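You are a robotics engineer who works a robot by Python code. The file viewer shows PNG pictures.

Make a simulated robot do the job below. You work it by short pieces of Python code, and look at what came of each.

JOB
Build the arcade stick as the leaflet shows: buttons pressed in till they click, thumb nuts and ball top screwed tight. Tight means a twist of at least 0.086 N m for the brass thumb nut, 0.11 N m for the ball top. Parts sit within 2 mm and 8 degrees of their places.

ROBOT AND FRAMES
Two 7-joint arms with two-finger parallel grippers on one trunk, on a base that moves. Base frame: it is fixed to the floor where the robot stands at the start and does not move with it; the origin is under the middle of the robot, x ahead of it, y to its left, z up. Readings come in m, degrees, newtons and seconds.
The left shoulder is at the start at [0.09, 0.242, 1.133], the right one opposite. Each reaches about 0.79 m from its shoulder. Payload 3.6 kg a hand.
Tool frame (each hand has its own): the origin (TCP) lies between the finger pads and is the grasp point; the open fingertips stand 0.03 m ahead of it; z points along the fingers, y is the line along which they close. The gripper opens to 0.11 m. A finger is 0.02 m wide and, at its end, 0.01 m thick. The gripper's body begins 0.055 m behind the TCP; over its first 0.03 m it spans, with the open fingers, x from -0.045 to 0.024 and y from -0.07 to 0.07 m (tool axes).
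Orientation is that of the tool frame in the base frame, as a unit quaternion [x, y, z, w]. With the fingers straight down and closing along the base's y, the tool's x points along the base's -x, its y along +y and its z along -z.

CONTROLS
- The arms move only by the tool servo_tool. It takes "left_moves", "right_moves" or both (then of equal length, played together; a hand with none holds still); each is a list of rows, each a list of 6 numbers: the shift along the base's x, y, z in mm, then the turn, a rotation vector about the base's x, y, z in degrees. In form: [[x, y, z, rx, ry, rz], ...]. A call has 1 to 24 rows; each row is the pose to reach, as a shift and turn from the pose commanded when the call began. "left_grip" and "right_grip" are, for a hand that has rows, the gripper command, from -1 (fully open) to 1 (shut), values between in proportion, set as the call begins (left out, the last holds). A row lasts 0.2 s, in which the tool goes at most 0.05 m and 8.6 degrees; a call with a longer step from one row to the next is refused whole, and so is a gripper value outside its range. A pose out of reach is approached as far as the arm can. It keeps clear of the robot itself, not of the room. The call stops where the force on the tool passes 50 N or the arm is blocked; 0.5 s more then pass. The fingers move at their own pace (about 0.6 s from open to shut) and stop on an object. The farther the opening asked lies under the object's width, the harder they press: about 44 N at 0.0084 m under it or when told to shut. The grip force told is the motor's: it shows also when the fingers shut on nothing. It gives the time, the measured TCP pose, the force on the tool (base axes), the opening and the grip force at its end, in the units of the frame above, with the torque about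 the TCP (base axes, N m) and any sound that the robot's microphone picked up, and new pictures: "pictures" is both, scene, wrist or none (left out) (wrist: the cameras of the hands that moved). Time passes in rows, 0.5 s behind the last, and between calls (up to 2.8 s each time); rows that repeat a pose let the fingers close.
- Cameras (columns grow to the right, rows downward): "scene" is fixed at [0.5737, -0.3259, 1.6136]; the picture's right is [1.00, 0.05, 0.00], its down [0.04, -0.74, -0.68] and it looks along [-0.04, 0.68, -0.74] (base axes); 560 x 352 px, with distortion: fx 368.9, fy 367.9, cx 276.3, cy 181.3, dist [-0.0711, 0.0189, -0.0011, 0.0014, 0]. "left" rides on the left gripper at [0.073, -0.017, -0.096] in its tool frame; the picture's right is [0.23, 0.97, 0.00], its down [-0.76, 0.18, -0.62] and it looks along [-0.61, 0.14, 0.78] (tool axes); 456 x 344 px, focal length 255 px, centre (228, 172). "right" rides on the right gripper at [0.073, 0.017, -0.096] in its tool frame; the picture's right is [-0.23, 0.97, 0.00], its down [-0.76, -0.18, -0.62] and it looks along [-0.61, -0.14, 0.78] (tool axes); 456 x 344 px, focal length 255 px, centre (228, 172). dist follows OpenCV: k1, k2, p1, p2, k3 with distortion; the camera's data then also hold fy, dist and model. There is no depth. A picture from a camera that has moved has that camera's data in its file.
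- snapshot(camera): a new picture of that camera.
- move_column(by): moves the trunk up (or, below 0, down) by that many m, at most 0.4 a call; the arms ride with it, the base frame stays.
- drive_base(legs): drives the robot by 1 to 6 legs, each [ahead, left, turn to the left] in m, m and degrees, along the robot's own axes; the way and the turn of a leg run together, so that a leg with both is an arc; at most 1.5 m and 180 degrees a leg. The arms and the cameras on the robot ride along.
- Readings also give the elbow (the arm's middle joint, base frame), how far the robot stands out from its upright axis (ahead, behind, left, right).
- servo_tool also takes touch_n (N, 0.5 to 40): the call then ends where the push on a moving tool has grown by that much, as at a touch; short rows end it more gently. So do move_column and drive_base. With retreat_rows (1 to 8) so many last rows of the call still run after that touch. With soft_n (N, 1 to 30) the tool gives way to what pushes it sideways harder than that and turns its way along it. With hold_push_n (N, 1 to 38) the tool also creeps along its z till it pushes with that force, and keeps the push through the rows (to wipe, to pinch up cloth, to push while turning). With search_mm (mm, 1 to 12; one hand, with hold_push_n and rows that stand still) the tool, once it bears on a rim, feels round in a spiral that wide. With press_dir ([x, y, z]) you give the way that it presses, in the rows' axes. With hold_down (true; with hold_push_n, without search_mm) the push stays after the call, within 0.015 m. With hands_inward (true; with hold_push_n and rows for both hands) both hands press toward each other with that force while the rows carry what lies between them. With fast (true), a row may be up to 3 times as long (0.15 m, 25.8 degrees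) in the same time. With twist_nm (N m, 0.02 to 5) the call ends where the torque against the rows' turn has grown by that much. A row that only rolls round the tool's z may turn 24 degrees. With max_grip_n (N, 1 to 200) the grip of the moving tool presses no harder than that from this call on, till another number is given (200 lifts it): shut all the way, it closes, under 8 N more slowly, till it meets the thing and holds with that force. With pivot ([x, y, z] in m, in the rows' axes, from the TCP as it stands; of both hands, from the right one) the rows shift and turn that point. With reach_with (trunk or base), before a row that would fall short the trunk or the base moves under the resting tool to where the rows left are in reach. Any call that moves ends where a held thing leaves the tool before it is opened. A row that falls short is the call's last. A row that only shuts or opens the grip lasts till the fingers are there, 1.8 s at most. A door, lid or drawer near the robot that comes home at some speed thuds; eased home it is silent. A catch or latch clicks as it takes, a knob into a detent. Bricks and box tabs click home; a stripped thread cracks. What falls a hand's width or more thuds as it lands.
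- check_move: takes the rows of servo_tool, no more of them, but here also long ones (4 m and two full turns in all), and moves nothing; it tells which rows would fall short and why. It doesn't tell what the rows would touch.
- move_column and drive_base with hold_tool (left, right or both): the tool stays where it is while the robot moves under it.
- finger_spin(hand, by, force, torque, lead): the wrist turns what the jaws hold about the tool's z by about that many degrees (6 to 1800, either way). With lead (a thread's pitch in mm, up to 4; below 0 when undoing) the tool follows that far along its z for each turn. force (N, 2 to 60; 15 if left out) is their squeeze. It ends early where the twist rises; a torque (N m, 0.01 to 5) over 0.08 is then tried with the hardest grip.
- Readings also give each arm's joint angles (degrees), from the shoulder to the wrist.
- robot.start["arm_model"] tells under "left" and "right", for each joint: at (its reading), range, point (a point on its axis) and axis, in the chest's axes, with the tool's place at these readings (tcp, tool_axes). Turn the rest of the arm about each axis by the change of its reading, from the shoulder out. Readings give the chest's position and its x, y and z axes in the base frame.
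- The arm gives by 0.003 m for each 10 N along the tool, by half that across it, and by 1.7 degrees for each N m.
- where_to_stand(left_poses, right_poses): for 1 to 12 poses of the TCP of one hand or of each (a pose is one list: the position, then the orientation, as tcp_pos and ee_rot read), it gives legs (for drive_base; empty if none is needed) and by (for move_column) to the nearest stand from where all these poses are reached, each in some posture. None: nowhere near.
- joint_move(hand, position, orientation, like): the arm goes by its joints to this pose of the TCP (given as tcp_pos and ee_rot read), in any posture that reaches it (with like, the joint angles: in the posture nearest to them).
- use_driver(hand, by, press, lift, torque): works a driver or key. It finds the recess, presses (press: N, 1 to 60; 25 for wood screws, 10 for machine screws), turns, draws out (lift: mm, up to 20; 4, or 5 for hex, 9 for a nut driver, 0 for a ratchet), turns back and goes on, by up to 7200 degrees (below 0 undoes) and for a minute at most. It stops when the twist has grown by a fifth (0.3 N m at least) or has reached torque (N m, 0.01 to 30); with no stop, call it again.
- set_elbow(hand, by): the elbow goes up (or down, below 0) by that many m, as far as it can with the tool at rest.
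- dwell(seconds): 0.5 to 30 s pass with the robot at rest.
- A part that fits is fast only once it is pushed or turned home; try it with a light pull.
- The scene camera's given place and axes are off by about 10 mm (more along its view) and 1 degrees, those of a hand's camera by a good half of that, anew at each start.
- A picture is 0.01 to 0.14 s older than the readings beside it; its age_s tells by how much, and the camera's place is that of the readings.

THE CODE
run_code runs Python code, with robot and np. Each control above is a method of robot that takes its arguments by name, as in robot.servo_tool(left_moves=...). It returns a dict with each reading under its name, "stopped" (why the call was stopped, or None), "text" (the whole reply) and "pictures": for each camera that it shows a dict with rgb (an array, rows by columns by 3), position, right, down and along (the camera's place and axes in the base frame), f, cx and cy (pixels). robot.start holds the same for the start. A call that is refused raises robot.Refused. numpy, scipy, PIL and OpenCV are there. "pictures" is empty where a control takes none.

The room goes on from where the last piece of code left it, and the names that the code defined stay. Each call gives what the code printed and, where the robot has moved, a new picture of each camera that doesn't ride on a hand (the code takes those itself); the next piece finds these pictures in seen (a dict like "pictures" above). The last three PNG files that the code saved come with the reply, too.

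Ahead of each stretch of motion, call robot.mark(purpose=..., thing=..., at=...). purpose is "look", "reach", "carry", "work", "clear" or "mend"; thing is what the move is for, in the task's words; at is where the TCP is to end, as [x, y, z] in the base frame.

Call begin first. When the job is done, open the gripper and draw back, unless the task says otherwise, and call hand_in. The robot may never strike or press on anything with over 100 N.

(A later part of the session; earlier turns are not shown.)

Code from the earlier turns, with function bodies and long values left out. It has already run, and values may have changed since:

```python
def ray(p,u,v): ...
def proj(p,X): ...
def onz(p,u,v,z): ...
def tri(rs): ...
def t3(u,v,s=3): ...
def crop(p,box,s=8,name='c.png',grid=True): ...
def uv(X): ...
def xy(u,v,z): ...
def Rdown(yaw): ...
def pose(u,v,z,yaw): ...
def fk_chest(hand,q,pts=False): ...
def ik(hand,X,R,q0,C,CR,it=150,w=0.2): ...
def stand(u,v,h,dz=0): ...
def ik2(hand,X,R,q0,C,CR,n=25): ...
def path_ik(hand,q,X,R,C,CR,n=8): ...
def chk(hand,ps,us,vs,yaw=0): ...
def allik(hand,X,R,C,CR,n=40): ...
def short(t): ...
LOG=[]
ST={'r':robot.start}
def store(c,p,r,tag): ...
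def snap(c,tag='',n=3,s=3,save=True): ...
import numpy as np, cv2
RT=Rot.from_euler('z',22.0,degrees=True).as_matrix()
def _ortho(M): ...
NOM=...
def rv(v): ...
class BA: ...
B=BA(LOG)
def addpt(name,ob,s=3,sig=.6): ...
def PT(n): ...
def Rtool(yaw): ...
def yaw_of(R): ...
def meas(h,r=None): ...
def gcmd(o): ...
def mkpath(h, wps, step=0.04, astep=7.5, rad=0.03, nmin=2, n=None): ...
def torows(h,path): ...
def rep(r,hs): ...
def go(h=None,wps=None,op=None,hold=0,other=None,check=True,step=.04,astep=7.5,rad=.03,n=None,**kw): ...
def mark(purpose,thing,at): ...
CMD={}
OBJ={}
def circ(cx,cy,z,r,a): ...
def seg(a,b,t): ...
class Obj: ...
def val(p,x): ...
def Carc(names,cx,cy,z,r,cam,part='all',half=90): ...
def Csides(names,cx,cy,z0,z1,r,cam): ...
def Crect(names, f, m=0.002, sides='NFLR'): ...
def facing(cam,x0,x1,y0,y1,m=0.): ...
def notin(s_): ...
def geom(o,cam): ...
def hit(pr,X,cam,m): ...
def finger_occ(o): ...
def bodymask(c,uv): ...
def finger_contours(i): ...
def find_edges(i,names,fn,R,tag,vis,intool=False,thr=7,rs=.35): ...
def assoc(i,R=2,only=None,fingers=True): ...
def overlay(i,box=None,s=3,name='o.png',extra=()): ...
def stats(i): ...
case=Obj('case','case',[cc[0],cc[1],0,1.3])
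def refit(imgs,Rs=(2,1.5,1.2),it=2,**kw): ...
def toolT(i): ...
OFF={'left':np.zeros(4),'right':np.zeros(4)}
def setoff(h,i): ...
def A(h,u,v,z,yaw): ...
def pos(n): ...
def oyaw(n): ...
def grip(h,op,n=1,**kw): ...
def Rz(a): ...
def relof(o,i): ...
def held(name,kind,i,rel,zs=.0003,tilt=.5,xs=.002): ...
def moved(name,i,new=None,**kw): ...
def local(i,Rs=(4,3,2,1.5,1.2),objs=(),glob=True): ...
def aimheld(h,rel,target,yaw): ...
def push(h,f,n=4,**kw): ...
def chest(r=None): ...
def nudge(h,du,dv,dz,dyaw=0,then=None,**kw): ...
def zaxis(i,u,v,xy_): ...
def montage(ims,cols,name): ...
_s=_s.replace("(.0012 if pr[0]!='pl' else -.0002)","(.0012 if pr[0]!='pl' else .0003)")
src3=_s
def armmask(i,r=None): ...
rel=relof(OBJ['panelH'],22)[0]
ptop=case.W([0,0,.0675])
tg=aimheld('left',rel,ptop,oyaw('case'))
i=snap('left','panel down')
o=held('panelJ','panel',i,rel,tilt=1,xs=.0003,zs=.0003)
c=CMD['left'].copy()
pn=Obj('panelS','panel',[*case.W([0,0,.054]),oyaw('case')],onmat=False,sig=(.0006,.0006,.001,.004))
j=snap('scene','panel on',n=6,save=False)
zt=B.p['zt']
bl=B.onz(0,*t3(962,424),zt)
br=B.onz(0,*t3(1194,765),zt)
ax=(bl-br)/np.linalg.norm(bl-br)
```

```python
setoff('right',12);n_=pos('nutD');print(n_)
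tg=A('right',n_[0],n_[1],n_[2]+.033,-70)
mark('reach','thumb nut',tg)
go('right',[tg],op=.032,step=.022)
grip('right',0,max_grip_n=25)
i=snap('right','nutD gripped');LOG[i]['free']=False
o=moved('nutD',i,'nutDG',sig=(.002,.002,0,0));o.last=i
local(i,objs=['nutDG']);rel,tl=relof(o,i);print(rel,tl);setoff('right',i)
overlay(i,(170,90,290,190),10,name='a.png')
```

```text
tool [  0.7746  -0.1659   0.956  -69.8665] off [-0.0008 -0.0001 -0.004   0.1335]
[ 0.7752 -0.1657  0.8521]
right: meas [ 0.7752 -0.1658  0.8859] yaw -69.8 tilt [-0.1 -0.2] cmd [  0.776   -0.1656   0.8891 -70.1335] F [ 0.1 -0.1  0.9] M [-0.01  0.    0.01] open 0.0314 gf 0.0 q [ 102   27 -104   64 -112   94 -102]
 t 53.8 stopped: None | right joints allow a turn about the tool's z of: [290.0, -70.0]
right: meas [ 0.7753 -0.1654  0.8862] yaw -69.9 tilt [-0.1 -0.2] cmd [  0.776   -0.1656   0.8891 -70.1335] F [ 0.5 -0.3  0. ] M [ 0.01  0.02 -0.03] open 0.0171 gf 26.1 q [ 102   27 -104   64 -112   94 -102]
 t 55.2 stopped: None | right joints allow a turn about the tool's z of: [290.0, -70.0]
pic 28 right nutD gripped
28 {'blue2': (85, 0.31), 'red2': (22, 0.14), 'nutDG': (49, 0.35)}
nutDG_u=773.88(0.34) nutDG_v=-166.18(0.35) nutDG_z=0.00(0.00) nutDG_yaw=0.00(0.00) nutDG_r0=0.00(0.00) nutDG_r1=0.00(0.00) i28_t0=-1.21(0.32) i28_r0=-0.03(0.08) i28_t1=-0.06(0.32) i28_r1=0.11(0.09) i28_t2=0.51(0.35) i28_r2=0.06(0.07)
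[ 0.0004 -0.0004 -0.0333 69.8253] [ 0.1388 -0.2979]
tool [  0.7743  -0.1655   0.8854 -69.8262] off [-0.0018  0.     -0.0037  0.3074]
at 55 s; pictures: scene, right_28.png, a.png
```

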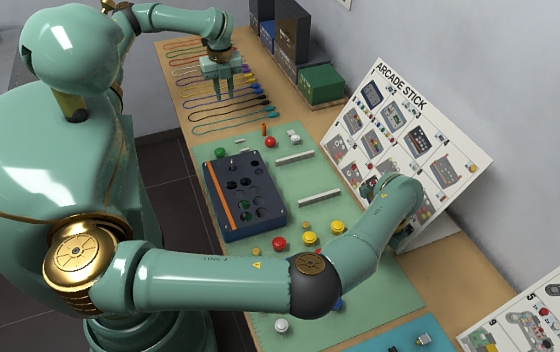

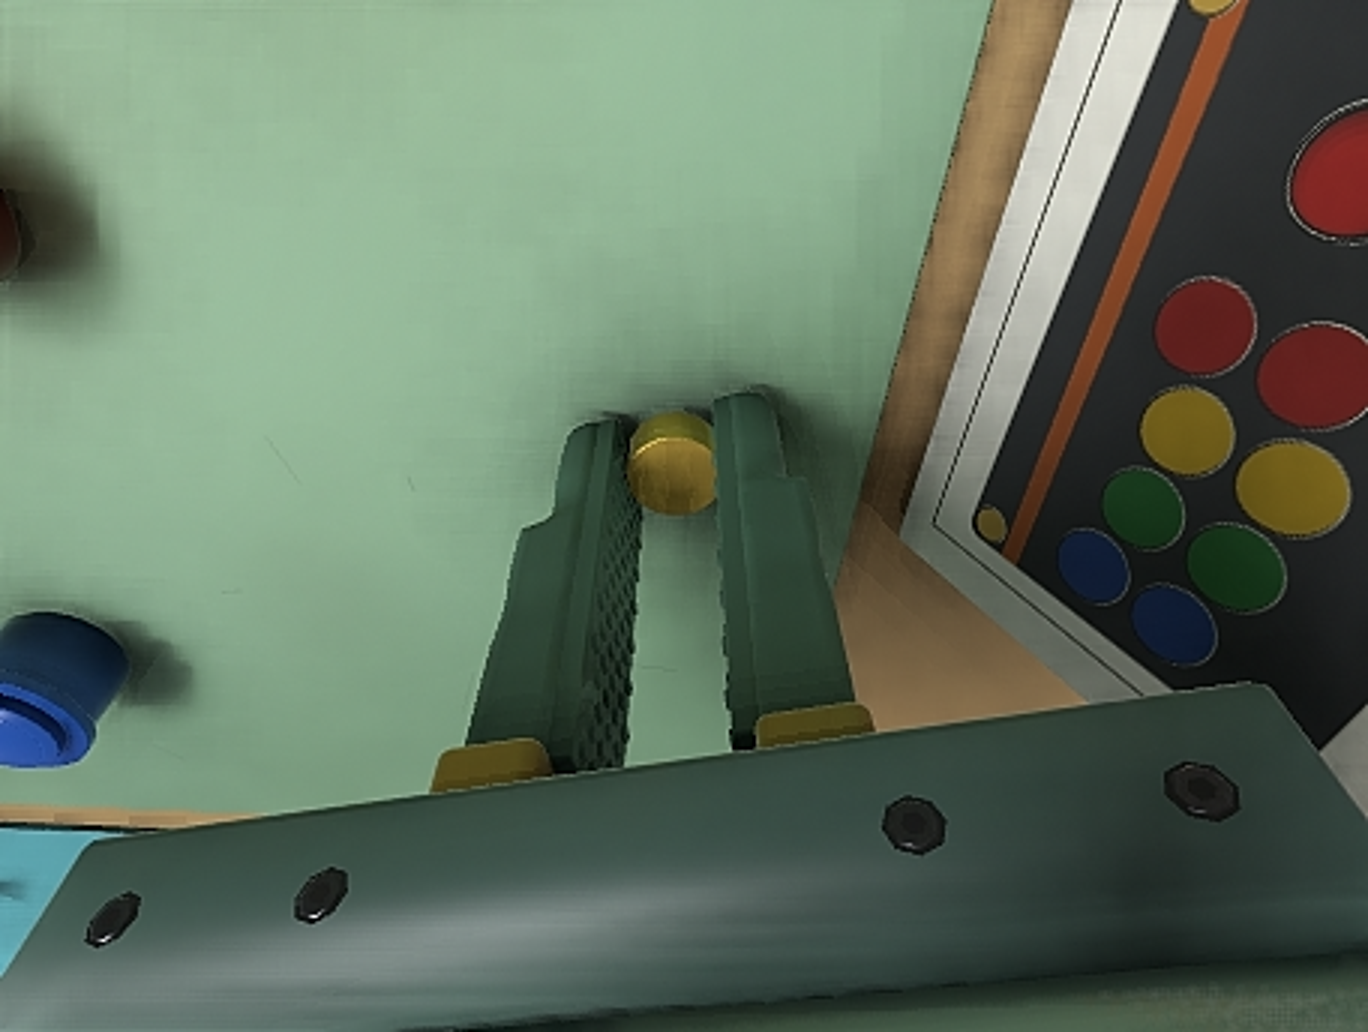

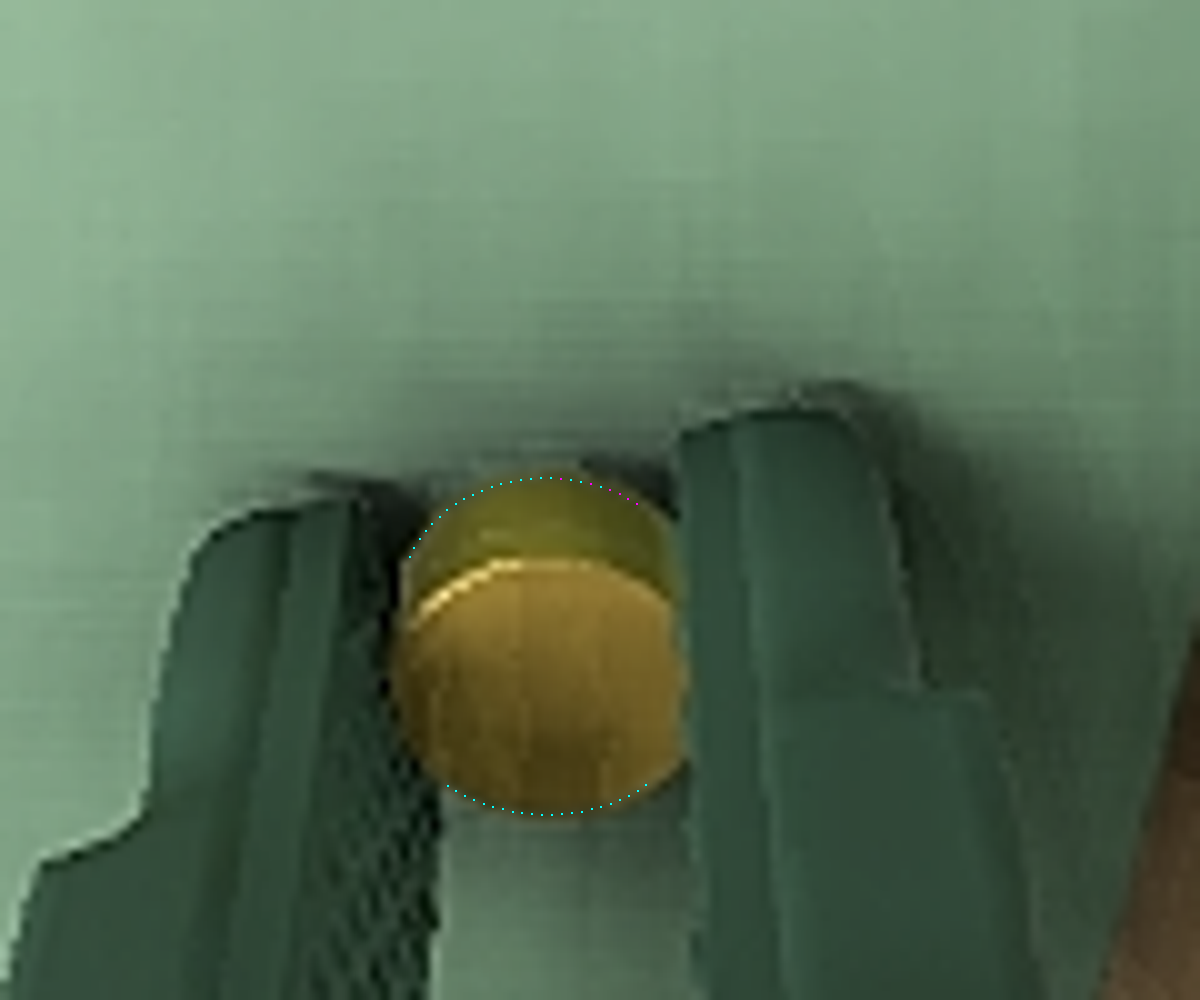

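```python
STUD={'FR':(.069,-.109),'FL':(.069,.109),'NR':(-.069,-.109),'NL':(-.069,.109)}
def stud(k,z=.061): return case.W([*STUD[k],z])
rel=np.array([rel[0],0,rel[2],0.]);NREL=rel.copy()
OFF['right'][:2]*=.5
tg=aimheld('right',rel,stud('FR'),-70)
mark('carry','thumb nut',tg);c=CMD['right'].copy()
go('right',[(c[0],c[1],.975,c[3]),(tg[0],tg[1],.985,tg[3]),tg+[0,0,.017,0]],rad=.04)
i=snap('right','nut over FR')
o=held('nutDH','nut',i,rel,tilt=0,xs=.0004)
local(i,objs=['nutDH']);print(relof(o,i));setoff('right',i)
print('nut in case frame',case.L(o.T()[0]),case.L(pos('panelS')))
overlay(i,name='a.png');overlay(i,(170,80,290,180),10,name='b.png')
```

```text
right: meas [ 0.5969 -0.0133  0.9638] yaw -69.8 tilt [-0.1 -0.1] cmd [  0.598   -0.0124   0.9671 -70.3074] F [-0.3  0.4  0.3] M [-0.02  0.01  0.  ] open 0.0171 gf 26.3 q [ 111   24  -97  108 -114  102  -59]
 t 57.7 stopped: None | right joints allow a turn about the tool's z of: [260.0, -110.0]
pic 29 right nut over FR
29 {'green2': (45, 0.1), 'red1': (26, 0.29), 'y2': (105, 0.11), 'nutA': (42, 0.12), 'nutB': (59, 0.12), 'nutC': (62, 0.15), 'case': (5, 0.19), 'panelS': (701, 0.1), 'nutDH': (49, 0.23)}
i29_t0=0.08(0.19) i29_r0=-0.04(0.05) i29_t1=0.70(0.19) i29_r1=-0.05(0.05) i29_t2=0.52(0.19) i29_r2=0.01(0.04) nutDH_u=596.62(0.21) nutDH_v=-12.14(0.27) nutDH_z=930.84(0.31) nutDH_yaw=-69.79(0.00) nutDH_r0=0.00(0.00) nutDH_r1=0.00(0.00)
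(array([ 0.0002, -0.0002, -0.033 , -0.0108]), array([ 0.0703, -0.0428]))
tool [  0.5968  -0.0118   0.9639 -69.7792] off [-0.0012  0.0006 -0.0033  0.5282]
nut in case frame [ 0.0684 -0.1083  0.0787] [ 0.0005 -0.0001  0.0539]
at 58 s; pictures: scene, right_29.png, a.png, b.png
```

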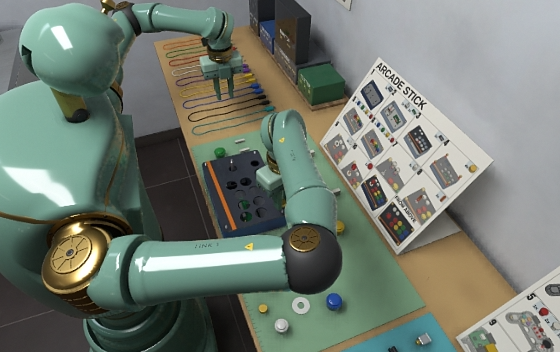

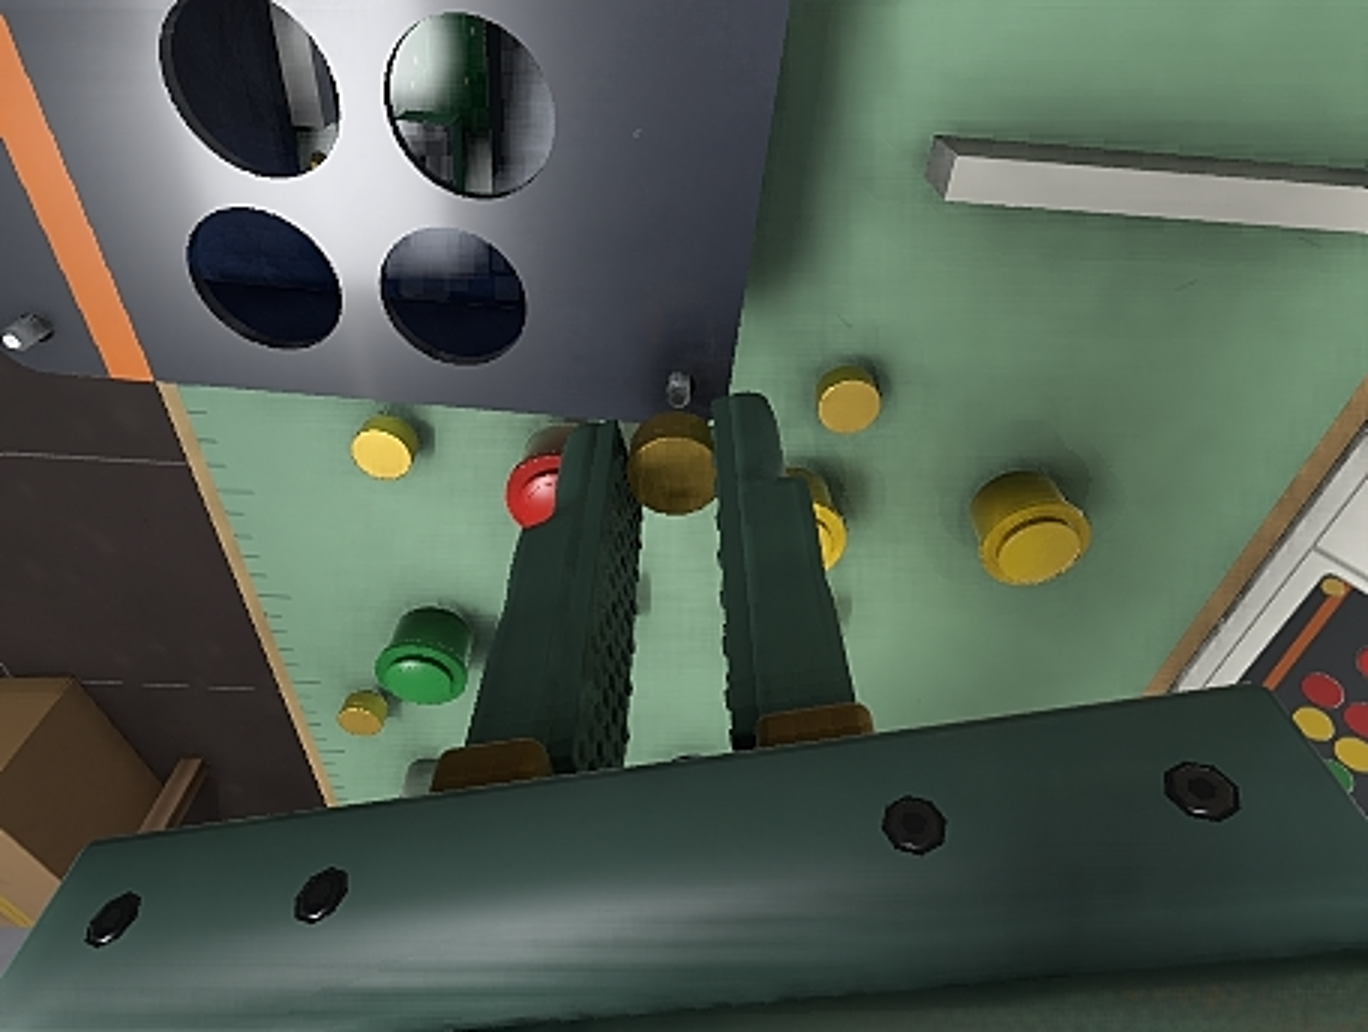

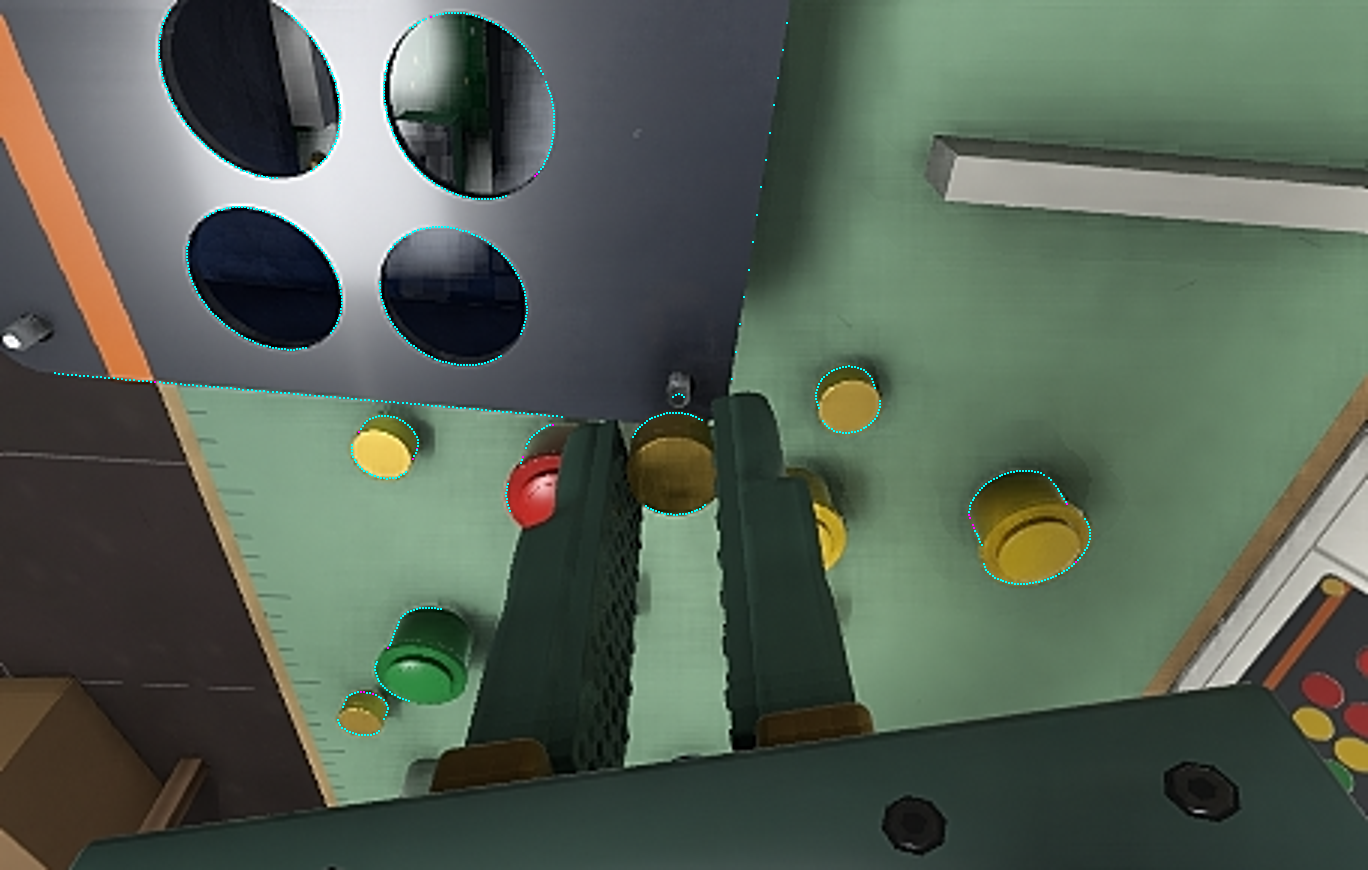

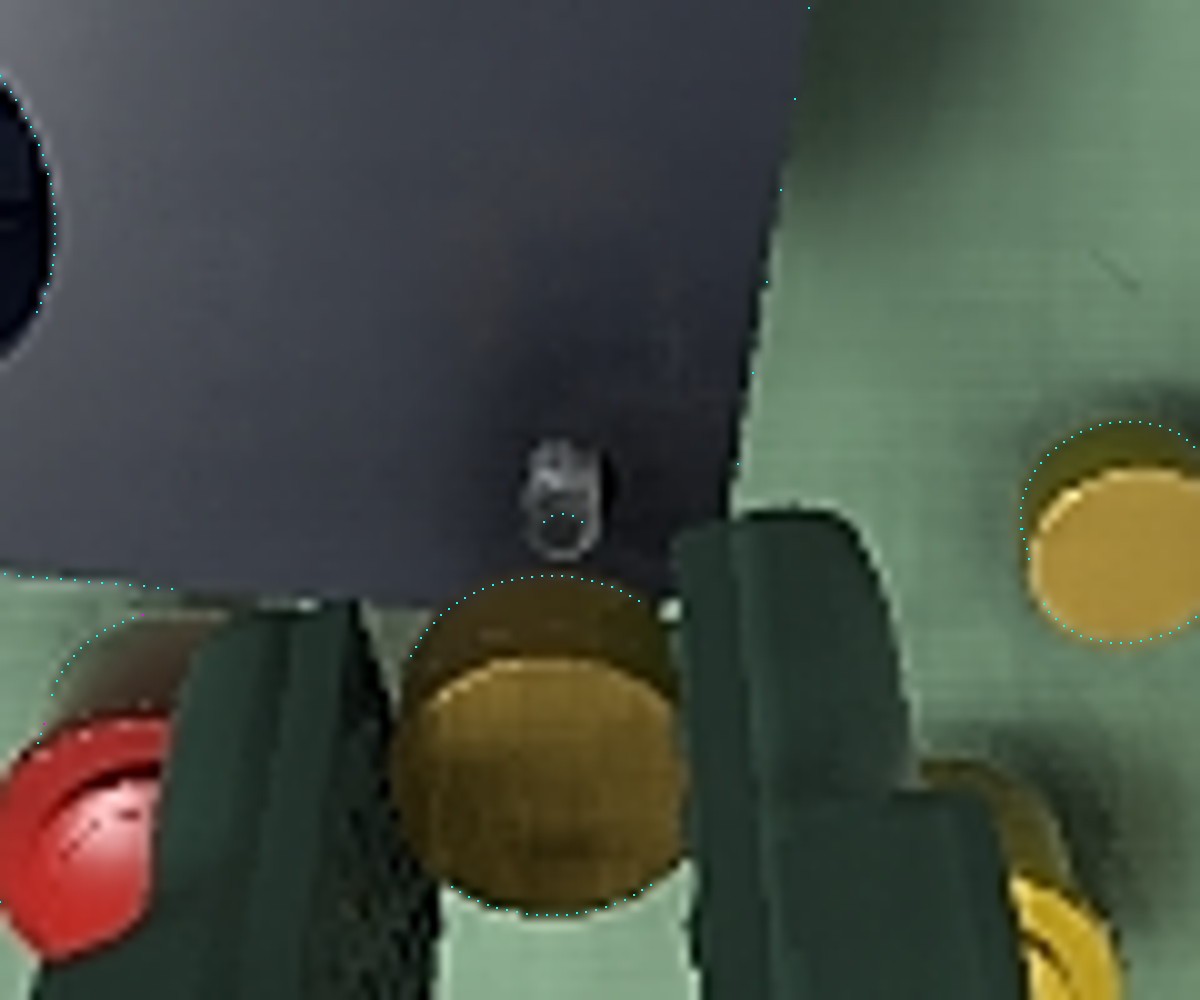

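```python
def heldfit(h,kind,rel,tag,tilt=0,xs=.0003,zs=.0003,save=False,glob=False):
    i=snap(h,tag,save=save);nm=f'{kind}H{i}'
    o=held(nm,kind,i,rel,tilt=tilt,xs=xs,zs=zs);local(i,objs=[nm],Rs=(3,2,1.5,1.2),glob=glob);r_,tl=relof(o,i);print('rel',r_,tl);setoff(h,i)
    return i,o,r_
def approach(h,target,rel,dz,yaw=None,**kw):
    yaw=CMD[h][3]+OFF[h][3] if yaw is None else yaw
    tg=aimheld(h,np.r_[rel[:3],0],target,yaw)+[0,0,dz,0];return go(h,[tg],**kw)
rel=np.array([.0003,0,-.0331,0])
approach('right',stud('FR'),rel,.002,step=.008)
i,o,r_=heldfit('right','nut',rel,'nut near FR')
t,R=B.tool(i);e=stud('FR')-(t+Rz(yaw_of(R))@rel[:3]);print('err',e)
```

```text
right: meas [ 0.5979 -0.0141  0.9474] yaw -69.8 tilt [-0.1 -0.1] cmd [  0.5984  -0.0131   0.9514 -70.3074] F [-0.3  0.1  0. ] M [0.01 0.02 0.02] open 0.0171 gf 25.6 q [ 109   24  -98  108 -116  100  -58]
 t 58.8 stopped: None | right joints allow a turn about the tool's z of: [260.0, -120.0]
pic 30 right nut near FR
30 {'green2': (43, 0.17), 'red1': (16, 0.22), 'y2': (113, 0.16), 'nutA': (44, 0.12), 'nutB': (64, 0.1), 'nutC': (50, 0.13), 'panelS': (726, 0.1), 'nutH30': (49, 0.3)}
i30_t0=0.21(0.05) i30_r0=-0.01(0.03) i30_t1=0.90(0.04) i30_r1=-0.06(0.03) i30_t2=0.24(0.06) i30_r2=0.05(0.02) nutH30_u=597.17(0.12) nutH30_v=-13.10(0.17) nutH30_z=914.99(0.24) nutH30_yaw=-69.81(0.00) nutH30_r0=0.00(0.00) nutH30_r1=0.00(0.00)
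rel [ 0.     -0.0002 -0.0329 -0.0455] [ 0.1005 -0.0419]
tool [  0.5973  -0.013    0.9479 -69.7684] off [-0.0011  0.0001 -0.0036  0.539 ]
err [-0.0002  0.0004 -0.0017]
at 59 s; pictures: scene
```

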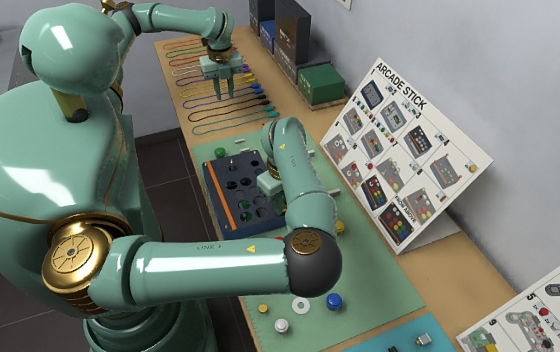

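```python
rel=np.array([.0001,0,-.033,0])
nudge('right',-.0001,.0003,-.0005,0,then=-.008,st=.0016,touch_n=3)
i,o,r_=heldfit('right','nut',rel,'nut on FR',save=True)
t,R=B.tool(i);e=stud('FR')-(t+Rz(yaw_of(R))@rel[:3]);print('err',e, 'nut in case',case.L(o.T()[0]))
```

```text
right: meas [ 0.5972 -0.0137  0.946 ] yaw -69.8 tilt [ 0.1 -0.1] cmd [  0.5983  -0.0128   0.9496 -70.3074] F [1.5 0.3 1.4] M [-0.02 -0.01 -0.01] open 0.0171 gf 26.1 q [ 109   24  -98  108 -116  100  -58]
 t 60.2 stopped: stopped in row 4 (right hand): the force on the tool changed by as much as was asked; the commanded pose now lies on the row's line, as far along as the tool got | right joints allow a turn about the tool's z of: [260.0, -120.0] | stopped in row 4 (right hand): the force on the tool changed by as much as was asked; the commanded pose now lies on the row's line, as far along as the tool got
pic 31 right nut on FR
31 {'green2': (42, 0.1), 'red1': (16, 0.37), 'y2': (114, 0.18), 'nutA': (43, 0.09), 'nutB': (64, 0.14), 'nutC': (51, 0.09), 'panelS': (741, 0.1), 'nutH31': (49, 0.32)}
i31_t0=-0.29(0.05) i31_r0=-0.01(0.03) i31_t1=0.72(0.04) i31_r1=0.01(0.03) i31_t2=0.47(0.06) i31_r2=0.01(0.02) nutH31_u=596.48(0.12) nutH31_v=-12.25(0.17) nutH31_z=912.46(0.24) nutH31_yaw=-69.79(0.00) nutH31_r0=0.00(0.00) nutH31_r1=0.00(0.00)
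rel [-0.0001 -0.0002 -0.0327 -0.0106] [0.1132 0.0612]
tool [  0.5966  -0.0122   0.9452 -69.7773] off [-0.0017  0.0005 -0.0044  0.5301]
err [ 0.0006 -0.0005  0.0009] nut in case [ 0.0682 -0.1084  0.0604]
at 60 s; pictures: scene, right_31.png
```

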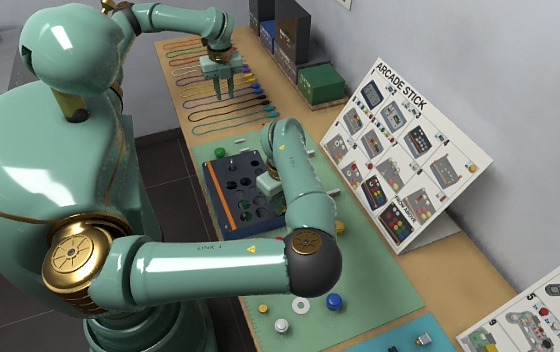

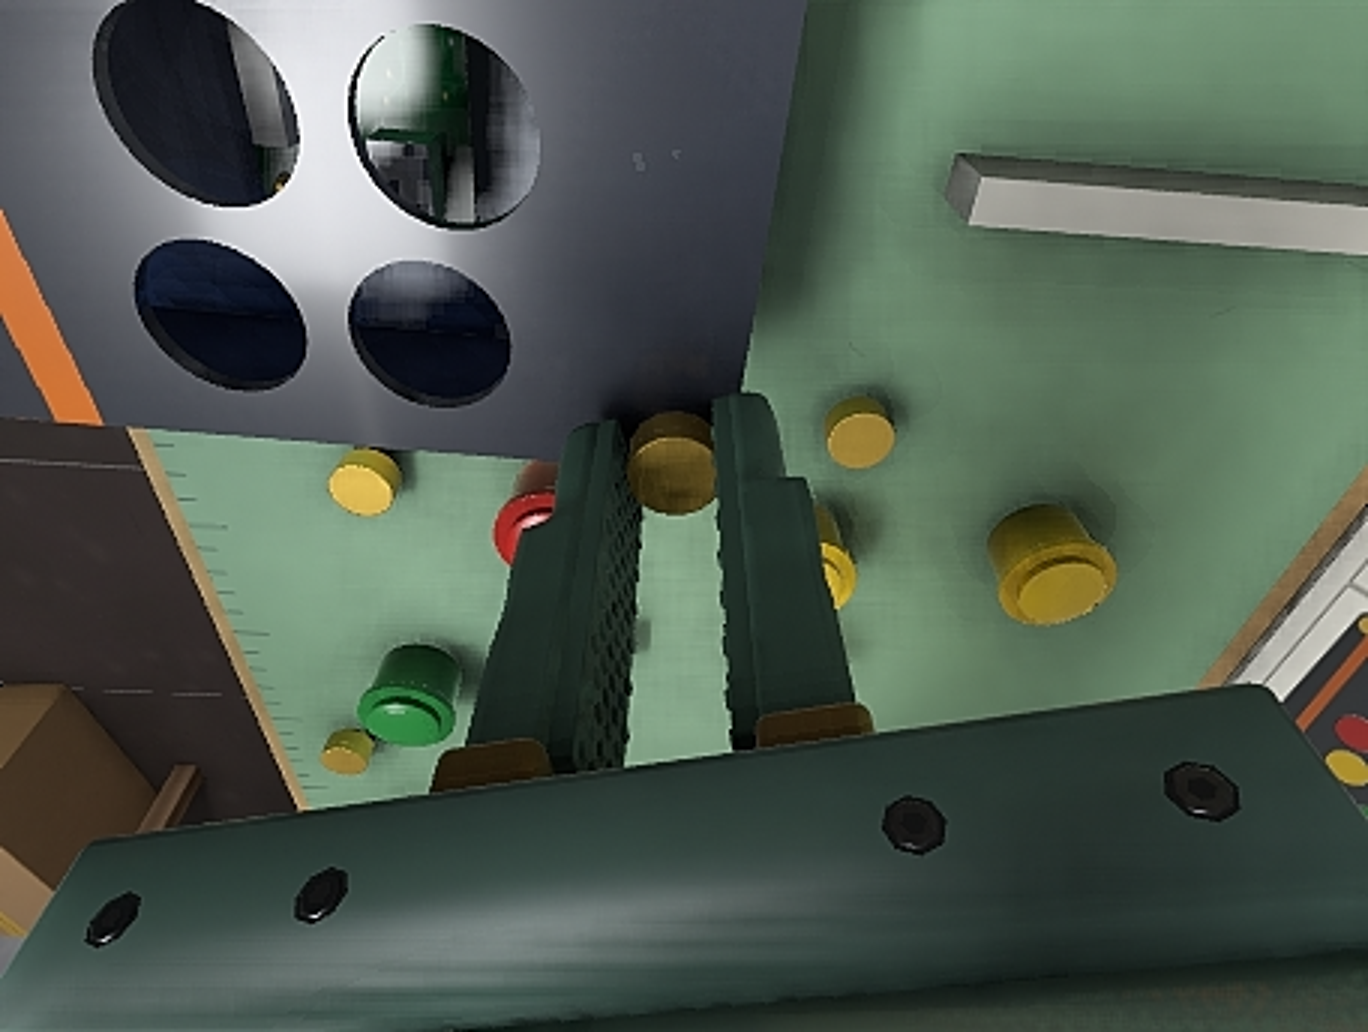

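```python
def rowsT(h,L,**kw):
    # L: list of (du,dv,dz,dyaw) from the present command
    c=CMD[h].copy();path=np.array([c+l for l in np.array(L,float)])
    r=robot.servo_tool(**{h+'_moves':torows(h,path)},**kw);ST['r']=r;CMD[h]=path[-1].copy()
    if r['stopped'] or kw.get('hold_push_n'):
        q,y,_=meas(h,r);CMD[h][2]=q[2]-OFF[h][2]
        if r['stopped']:CMD[h][3]=CMD[h][3]+(y-OFF[h][3]-CMD[h][3]+180)%360-180
    rep(r,[h]);return r
mark('work','thumb nut',CMD['right'])
rowsT('right',[(.0003,-.00025,0,0),(.0006,-.0005,0,0),(.0006,-.0005,0,0),(.0006,-.0005,0,0)],hold_push_n=3)
i,o,r_=heldfit('right','nut',rel,'nut on FR')
t,R=B.tool(i);e=stud('FR')-(t+Rz(yaw_of(R))@rel[:3]);print('err',e, 'nut in case',case.L(o.T()[0]))
```

```text
right: meas [ 0.5968 -0.0127  0.9404] yaw -69.8 tilt [-0.2  0. ] cmd [  0.5989  -0.0133   0.9448 -70.3074] F [ 0.   2.2 -2. ] M [ 0.06  0.03 -0.01] open 0.0171 gf 26.2 q [ 108   24  -98  108 -116  100  -58]
 t 61.4 stopped: None | right joints allow a turn about the tool's z of: [260.0, -120.0]
pic 32 right nut on FR
32 {'green2': (43, 0.1), 'red1': (11, 0.36), 'y2': (114, 0.12), 'nutA': (41, 0.24), 'nutB': (55, 0.13), 'nutC': (54, 0.12), 'panelS': (758, 0.13), 'nutH32': (50, 0.16)}
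i32_t0=0.65(0.05) i32_r0=-0.08(0.03) i32_t1=0.02(0.04) i32_r1=-0.07(0.03) i32_t2=0.86(0.06) i32_r2=0.01(0.02) nutH32_u=597.05(0.11) nutH32_v=-12.82(0.17) nutH32_z=908.46(0.24) nutH32_yaw=-69.77(0.00) nutH32_r0=0.00(0.00) nutH32_r1=0.00(0.00)
rel [-0.0002 -0.0001 -0.0329 -0.0077] [ 0.0491 -0.09  ]
tool [  0.5973  -0.0129   0.9413 -69.7669] off [-0.0016  0.0004 -0.0035  0.5404]
err [-0.0001  0.0002  0.0048] nut in case [ 0.0688 -0.109   0.0564]
at 61 s; pictures: scene
```

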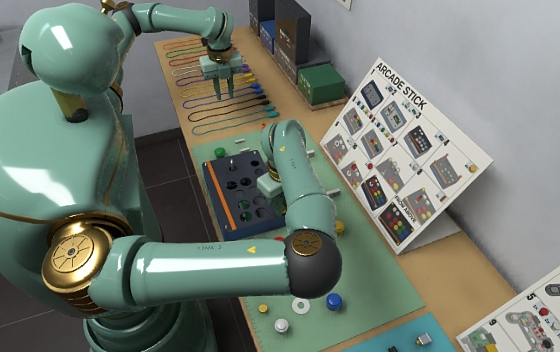

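```python
def spin(h,**kw):
    r=robot.finger_spin(hand=h,**kw);ST['r']=r
    q,y,_=meas(h,r);CMD[h][2]=q[2]-OFF[h][2];CMD[h][3]=CMD[h][3]+(y-OFF[h][3]-CMD[h][3]+180)%360-180
    rep(r,[h]);return r
r=spin('right',by=1500,force=15,torque=.13,lead=.8)
print({k:v for k,v in r.items() if not k.startswith(('left_','right_')) and k not in('text','pictures')})
i=snap('right','nut FR spun')
```

```text
right: meas [ 0.5957 -0.013   0.9406] yaw 77.8 tilt [ 0.1 -0.6] cmd [ 0.5989 -0.0133  0.9441 77.2772] F [-0.4  0.1  0.6] M [ 0.01  0.01 -0.01] open 0.0274 gf 0.0 q [  96   24  -84  108 -133  118  146]
 t 124.8 stopped: the twist at the wrist rose to the torque asked for | fingers rolled: 1111.0 | strokes: 8 | stopped: the twist at the wrist rose to the torque asked for
{'stopped': 'the twist at the wrist rose to the torque asked for', 'time_s': 124.8, 'trunk travel left (down, up)': [-0.25, 0.514], 'robot x, y, heading': [0.1211, 0.1037, 21.8], 'stands out': [0.509, 0.297, 0.605, 0.402], 'chest position': [0.1843, 0.1294, 1.137], 'chest axes': [[0.9096, 0.3657, -0.197], [-0.3731, 0.9278, -0.0001], [0.1827, 0.0736, 0.9804]], 'fingers rolled': 1111.0, 'strokes': 8}
pic 33 right nut FR spun
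at 125 s; pictures: scene, right_33.png
```

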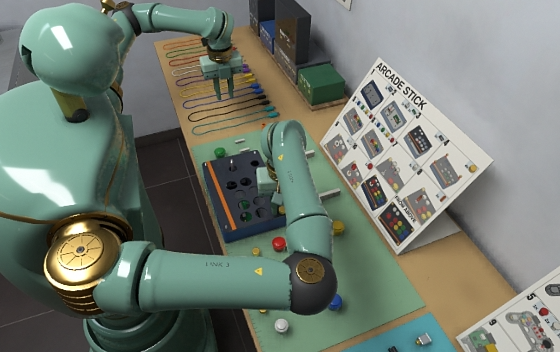

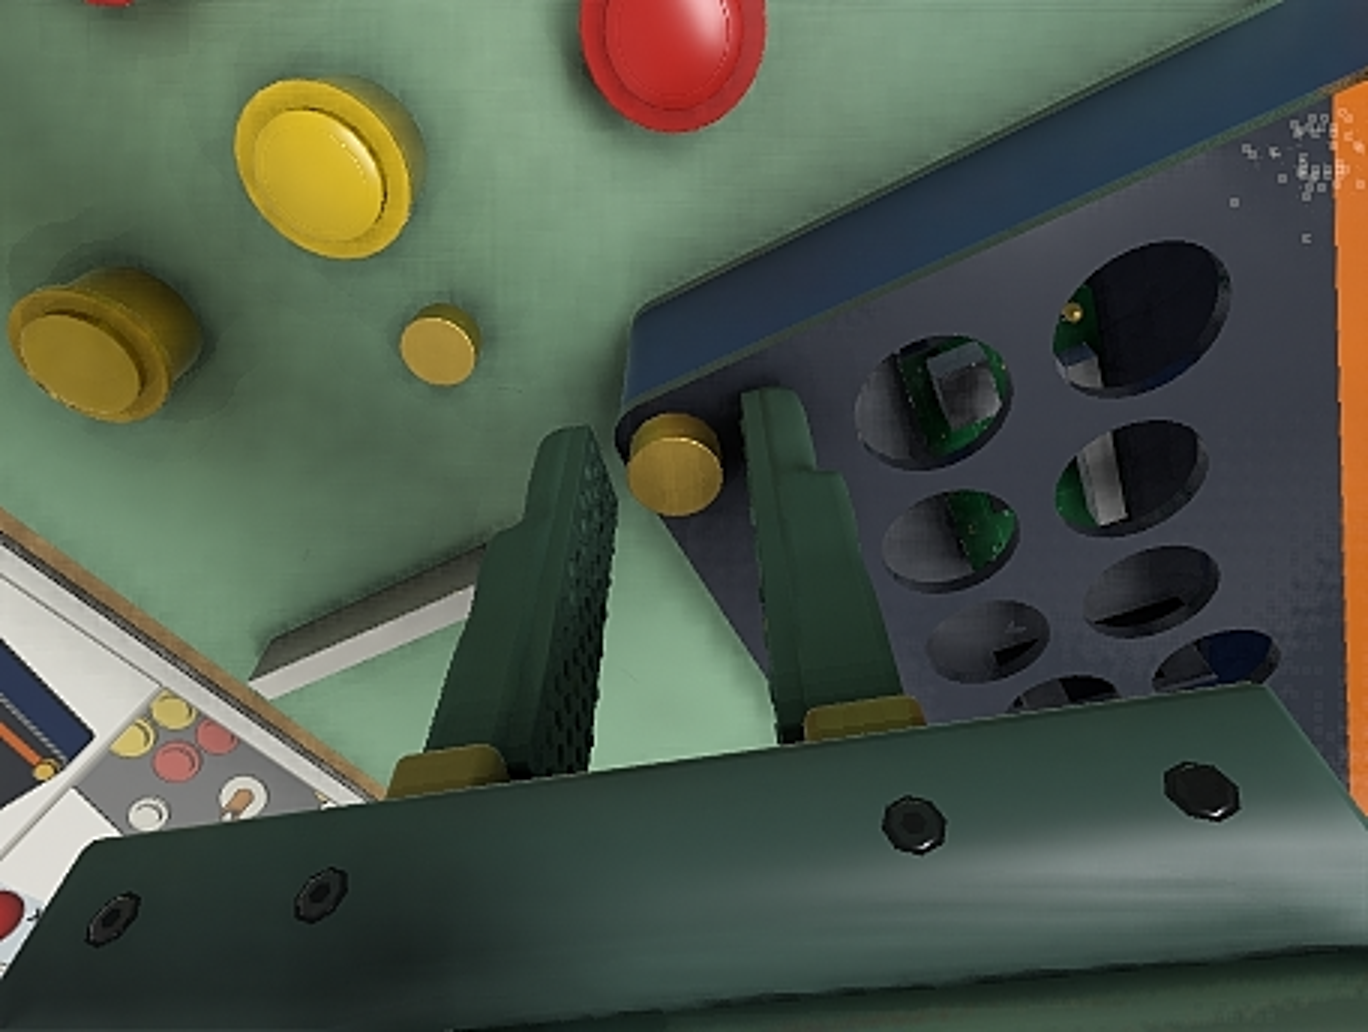

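```python
CMD['right'][3]-=360
def placed(name,kind,P_,first,zs=.002):
    o=Obj(name,kind,[*P_,0],onmat=False,sig=(.0005,.0005,zs,0));o.first=first;return o
o=placed('nutFR','nut',stud('FR',.054),33)
local(33,objs=['nutFR']);setoff('right',33);print('nut in case',case.L(o.T()[0]),'panel',case.L(pos('panelS')))
overlay(33,name='a.png')
n_=pos('nutC');tg=A('right',n_[0],n_[1],n_[2]+.033,-210)
mark('reach','thumb nut',tg);c=CMD['right'].copy()
go('right',[(c[0],c[1],.975,c[3]),(tg[0],tg[1],.975,tg[3]),tg+[0,0,.03,0]],op=.032,rad=.02)
i=snap('right','over nutC');local(i,glob=False);setoff('right',i)
```

```text
33 {'red1': (109, 0.08), 'y1': (156, 0.19), 'y2': (159, 0.13), 'nutC': (74, 0.17), 'case': (141, 0.11), 'panelS': (843, 0.09), 'nutFR': (93, 0.13), 'finger': (120, 0.31)}
nutFR_u=596.81(0.19) nutFR_v=-13.57(0.27) nutFR_z=907.22(0.43) nutFR_yaw=0.00(0.00) nutFR_r0=0.00(0.00) nutFR_r1=0.00(0.00) i33_t0=0.87(0.16) i33_r0=-0.00(0.05) i33_t1=-1.28(0.20) i33_r1=-0.01(0.05) i33_t2=-0.15(0.16) i33_r2=-0.02(0.03)
tool [ 0.5965 -0.0136  0.9403 77.7721] off [-0.0024 -0.0003 -0.0038  0.495 ]
nut in case [ 0.0685 -0.1098  0.0551] panel [ 0.0005 -0.0001  0.0539]
right: meas [ 0.6494 -0.0368  0.9147] yaw 150.1 tilt [ 0.8 -0.2] cmd [   0.6527   -0.037     0.9188 -210.495 ] F [ 0.1 -0.8  0.1] M [-0.02  0.01  0.03] open 0.0316 gf 0.0 q [ 102   26  -95   98 -123  102   70]
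 t 128.0 stopped: None | right joints allow a turn about the tool's z of: [120.0, -250.0]
pic 34 right over nutC
34 {'blue1': (141, 0.2), 'red1': (133, 0.23), 'red2': (127, 0.25), 'y1': (162, 0.17), 'y2': (74, 0.13), 'nutB': (65, 0.23), 'nutC': (80, 0.11), 'case': (28, 0.14), 'panelS': (34, 0.2), 'nutFR': (4, 1.07), 'finger': (87, 0.24)}
i34_t0=0.76(0.05) i34_r0=0.01(0.04) i34_t1=-0.95(0.05) i34_r1=0.01(0.04) i34_t2=0.70(0.08) i34_r2=-0.05(0.02)
tool [  0.6502  -0.037    0.9154 150.104 ] off [-0.0024 -0.     -0.0034  0.599 ]
at 128 s; pictures: scene, a.png, right_34.png
```

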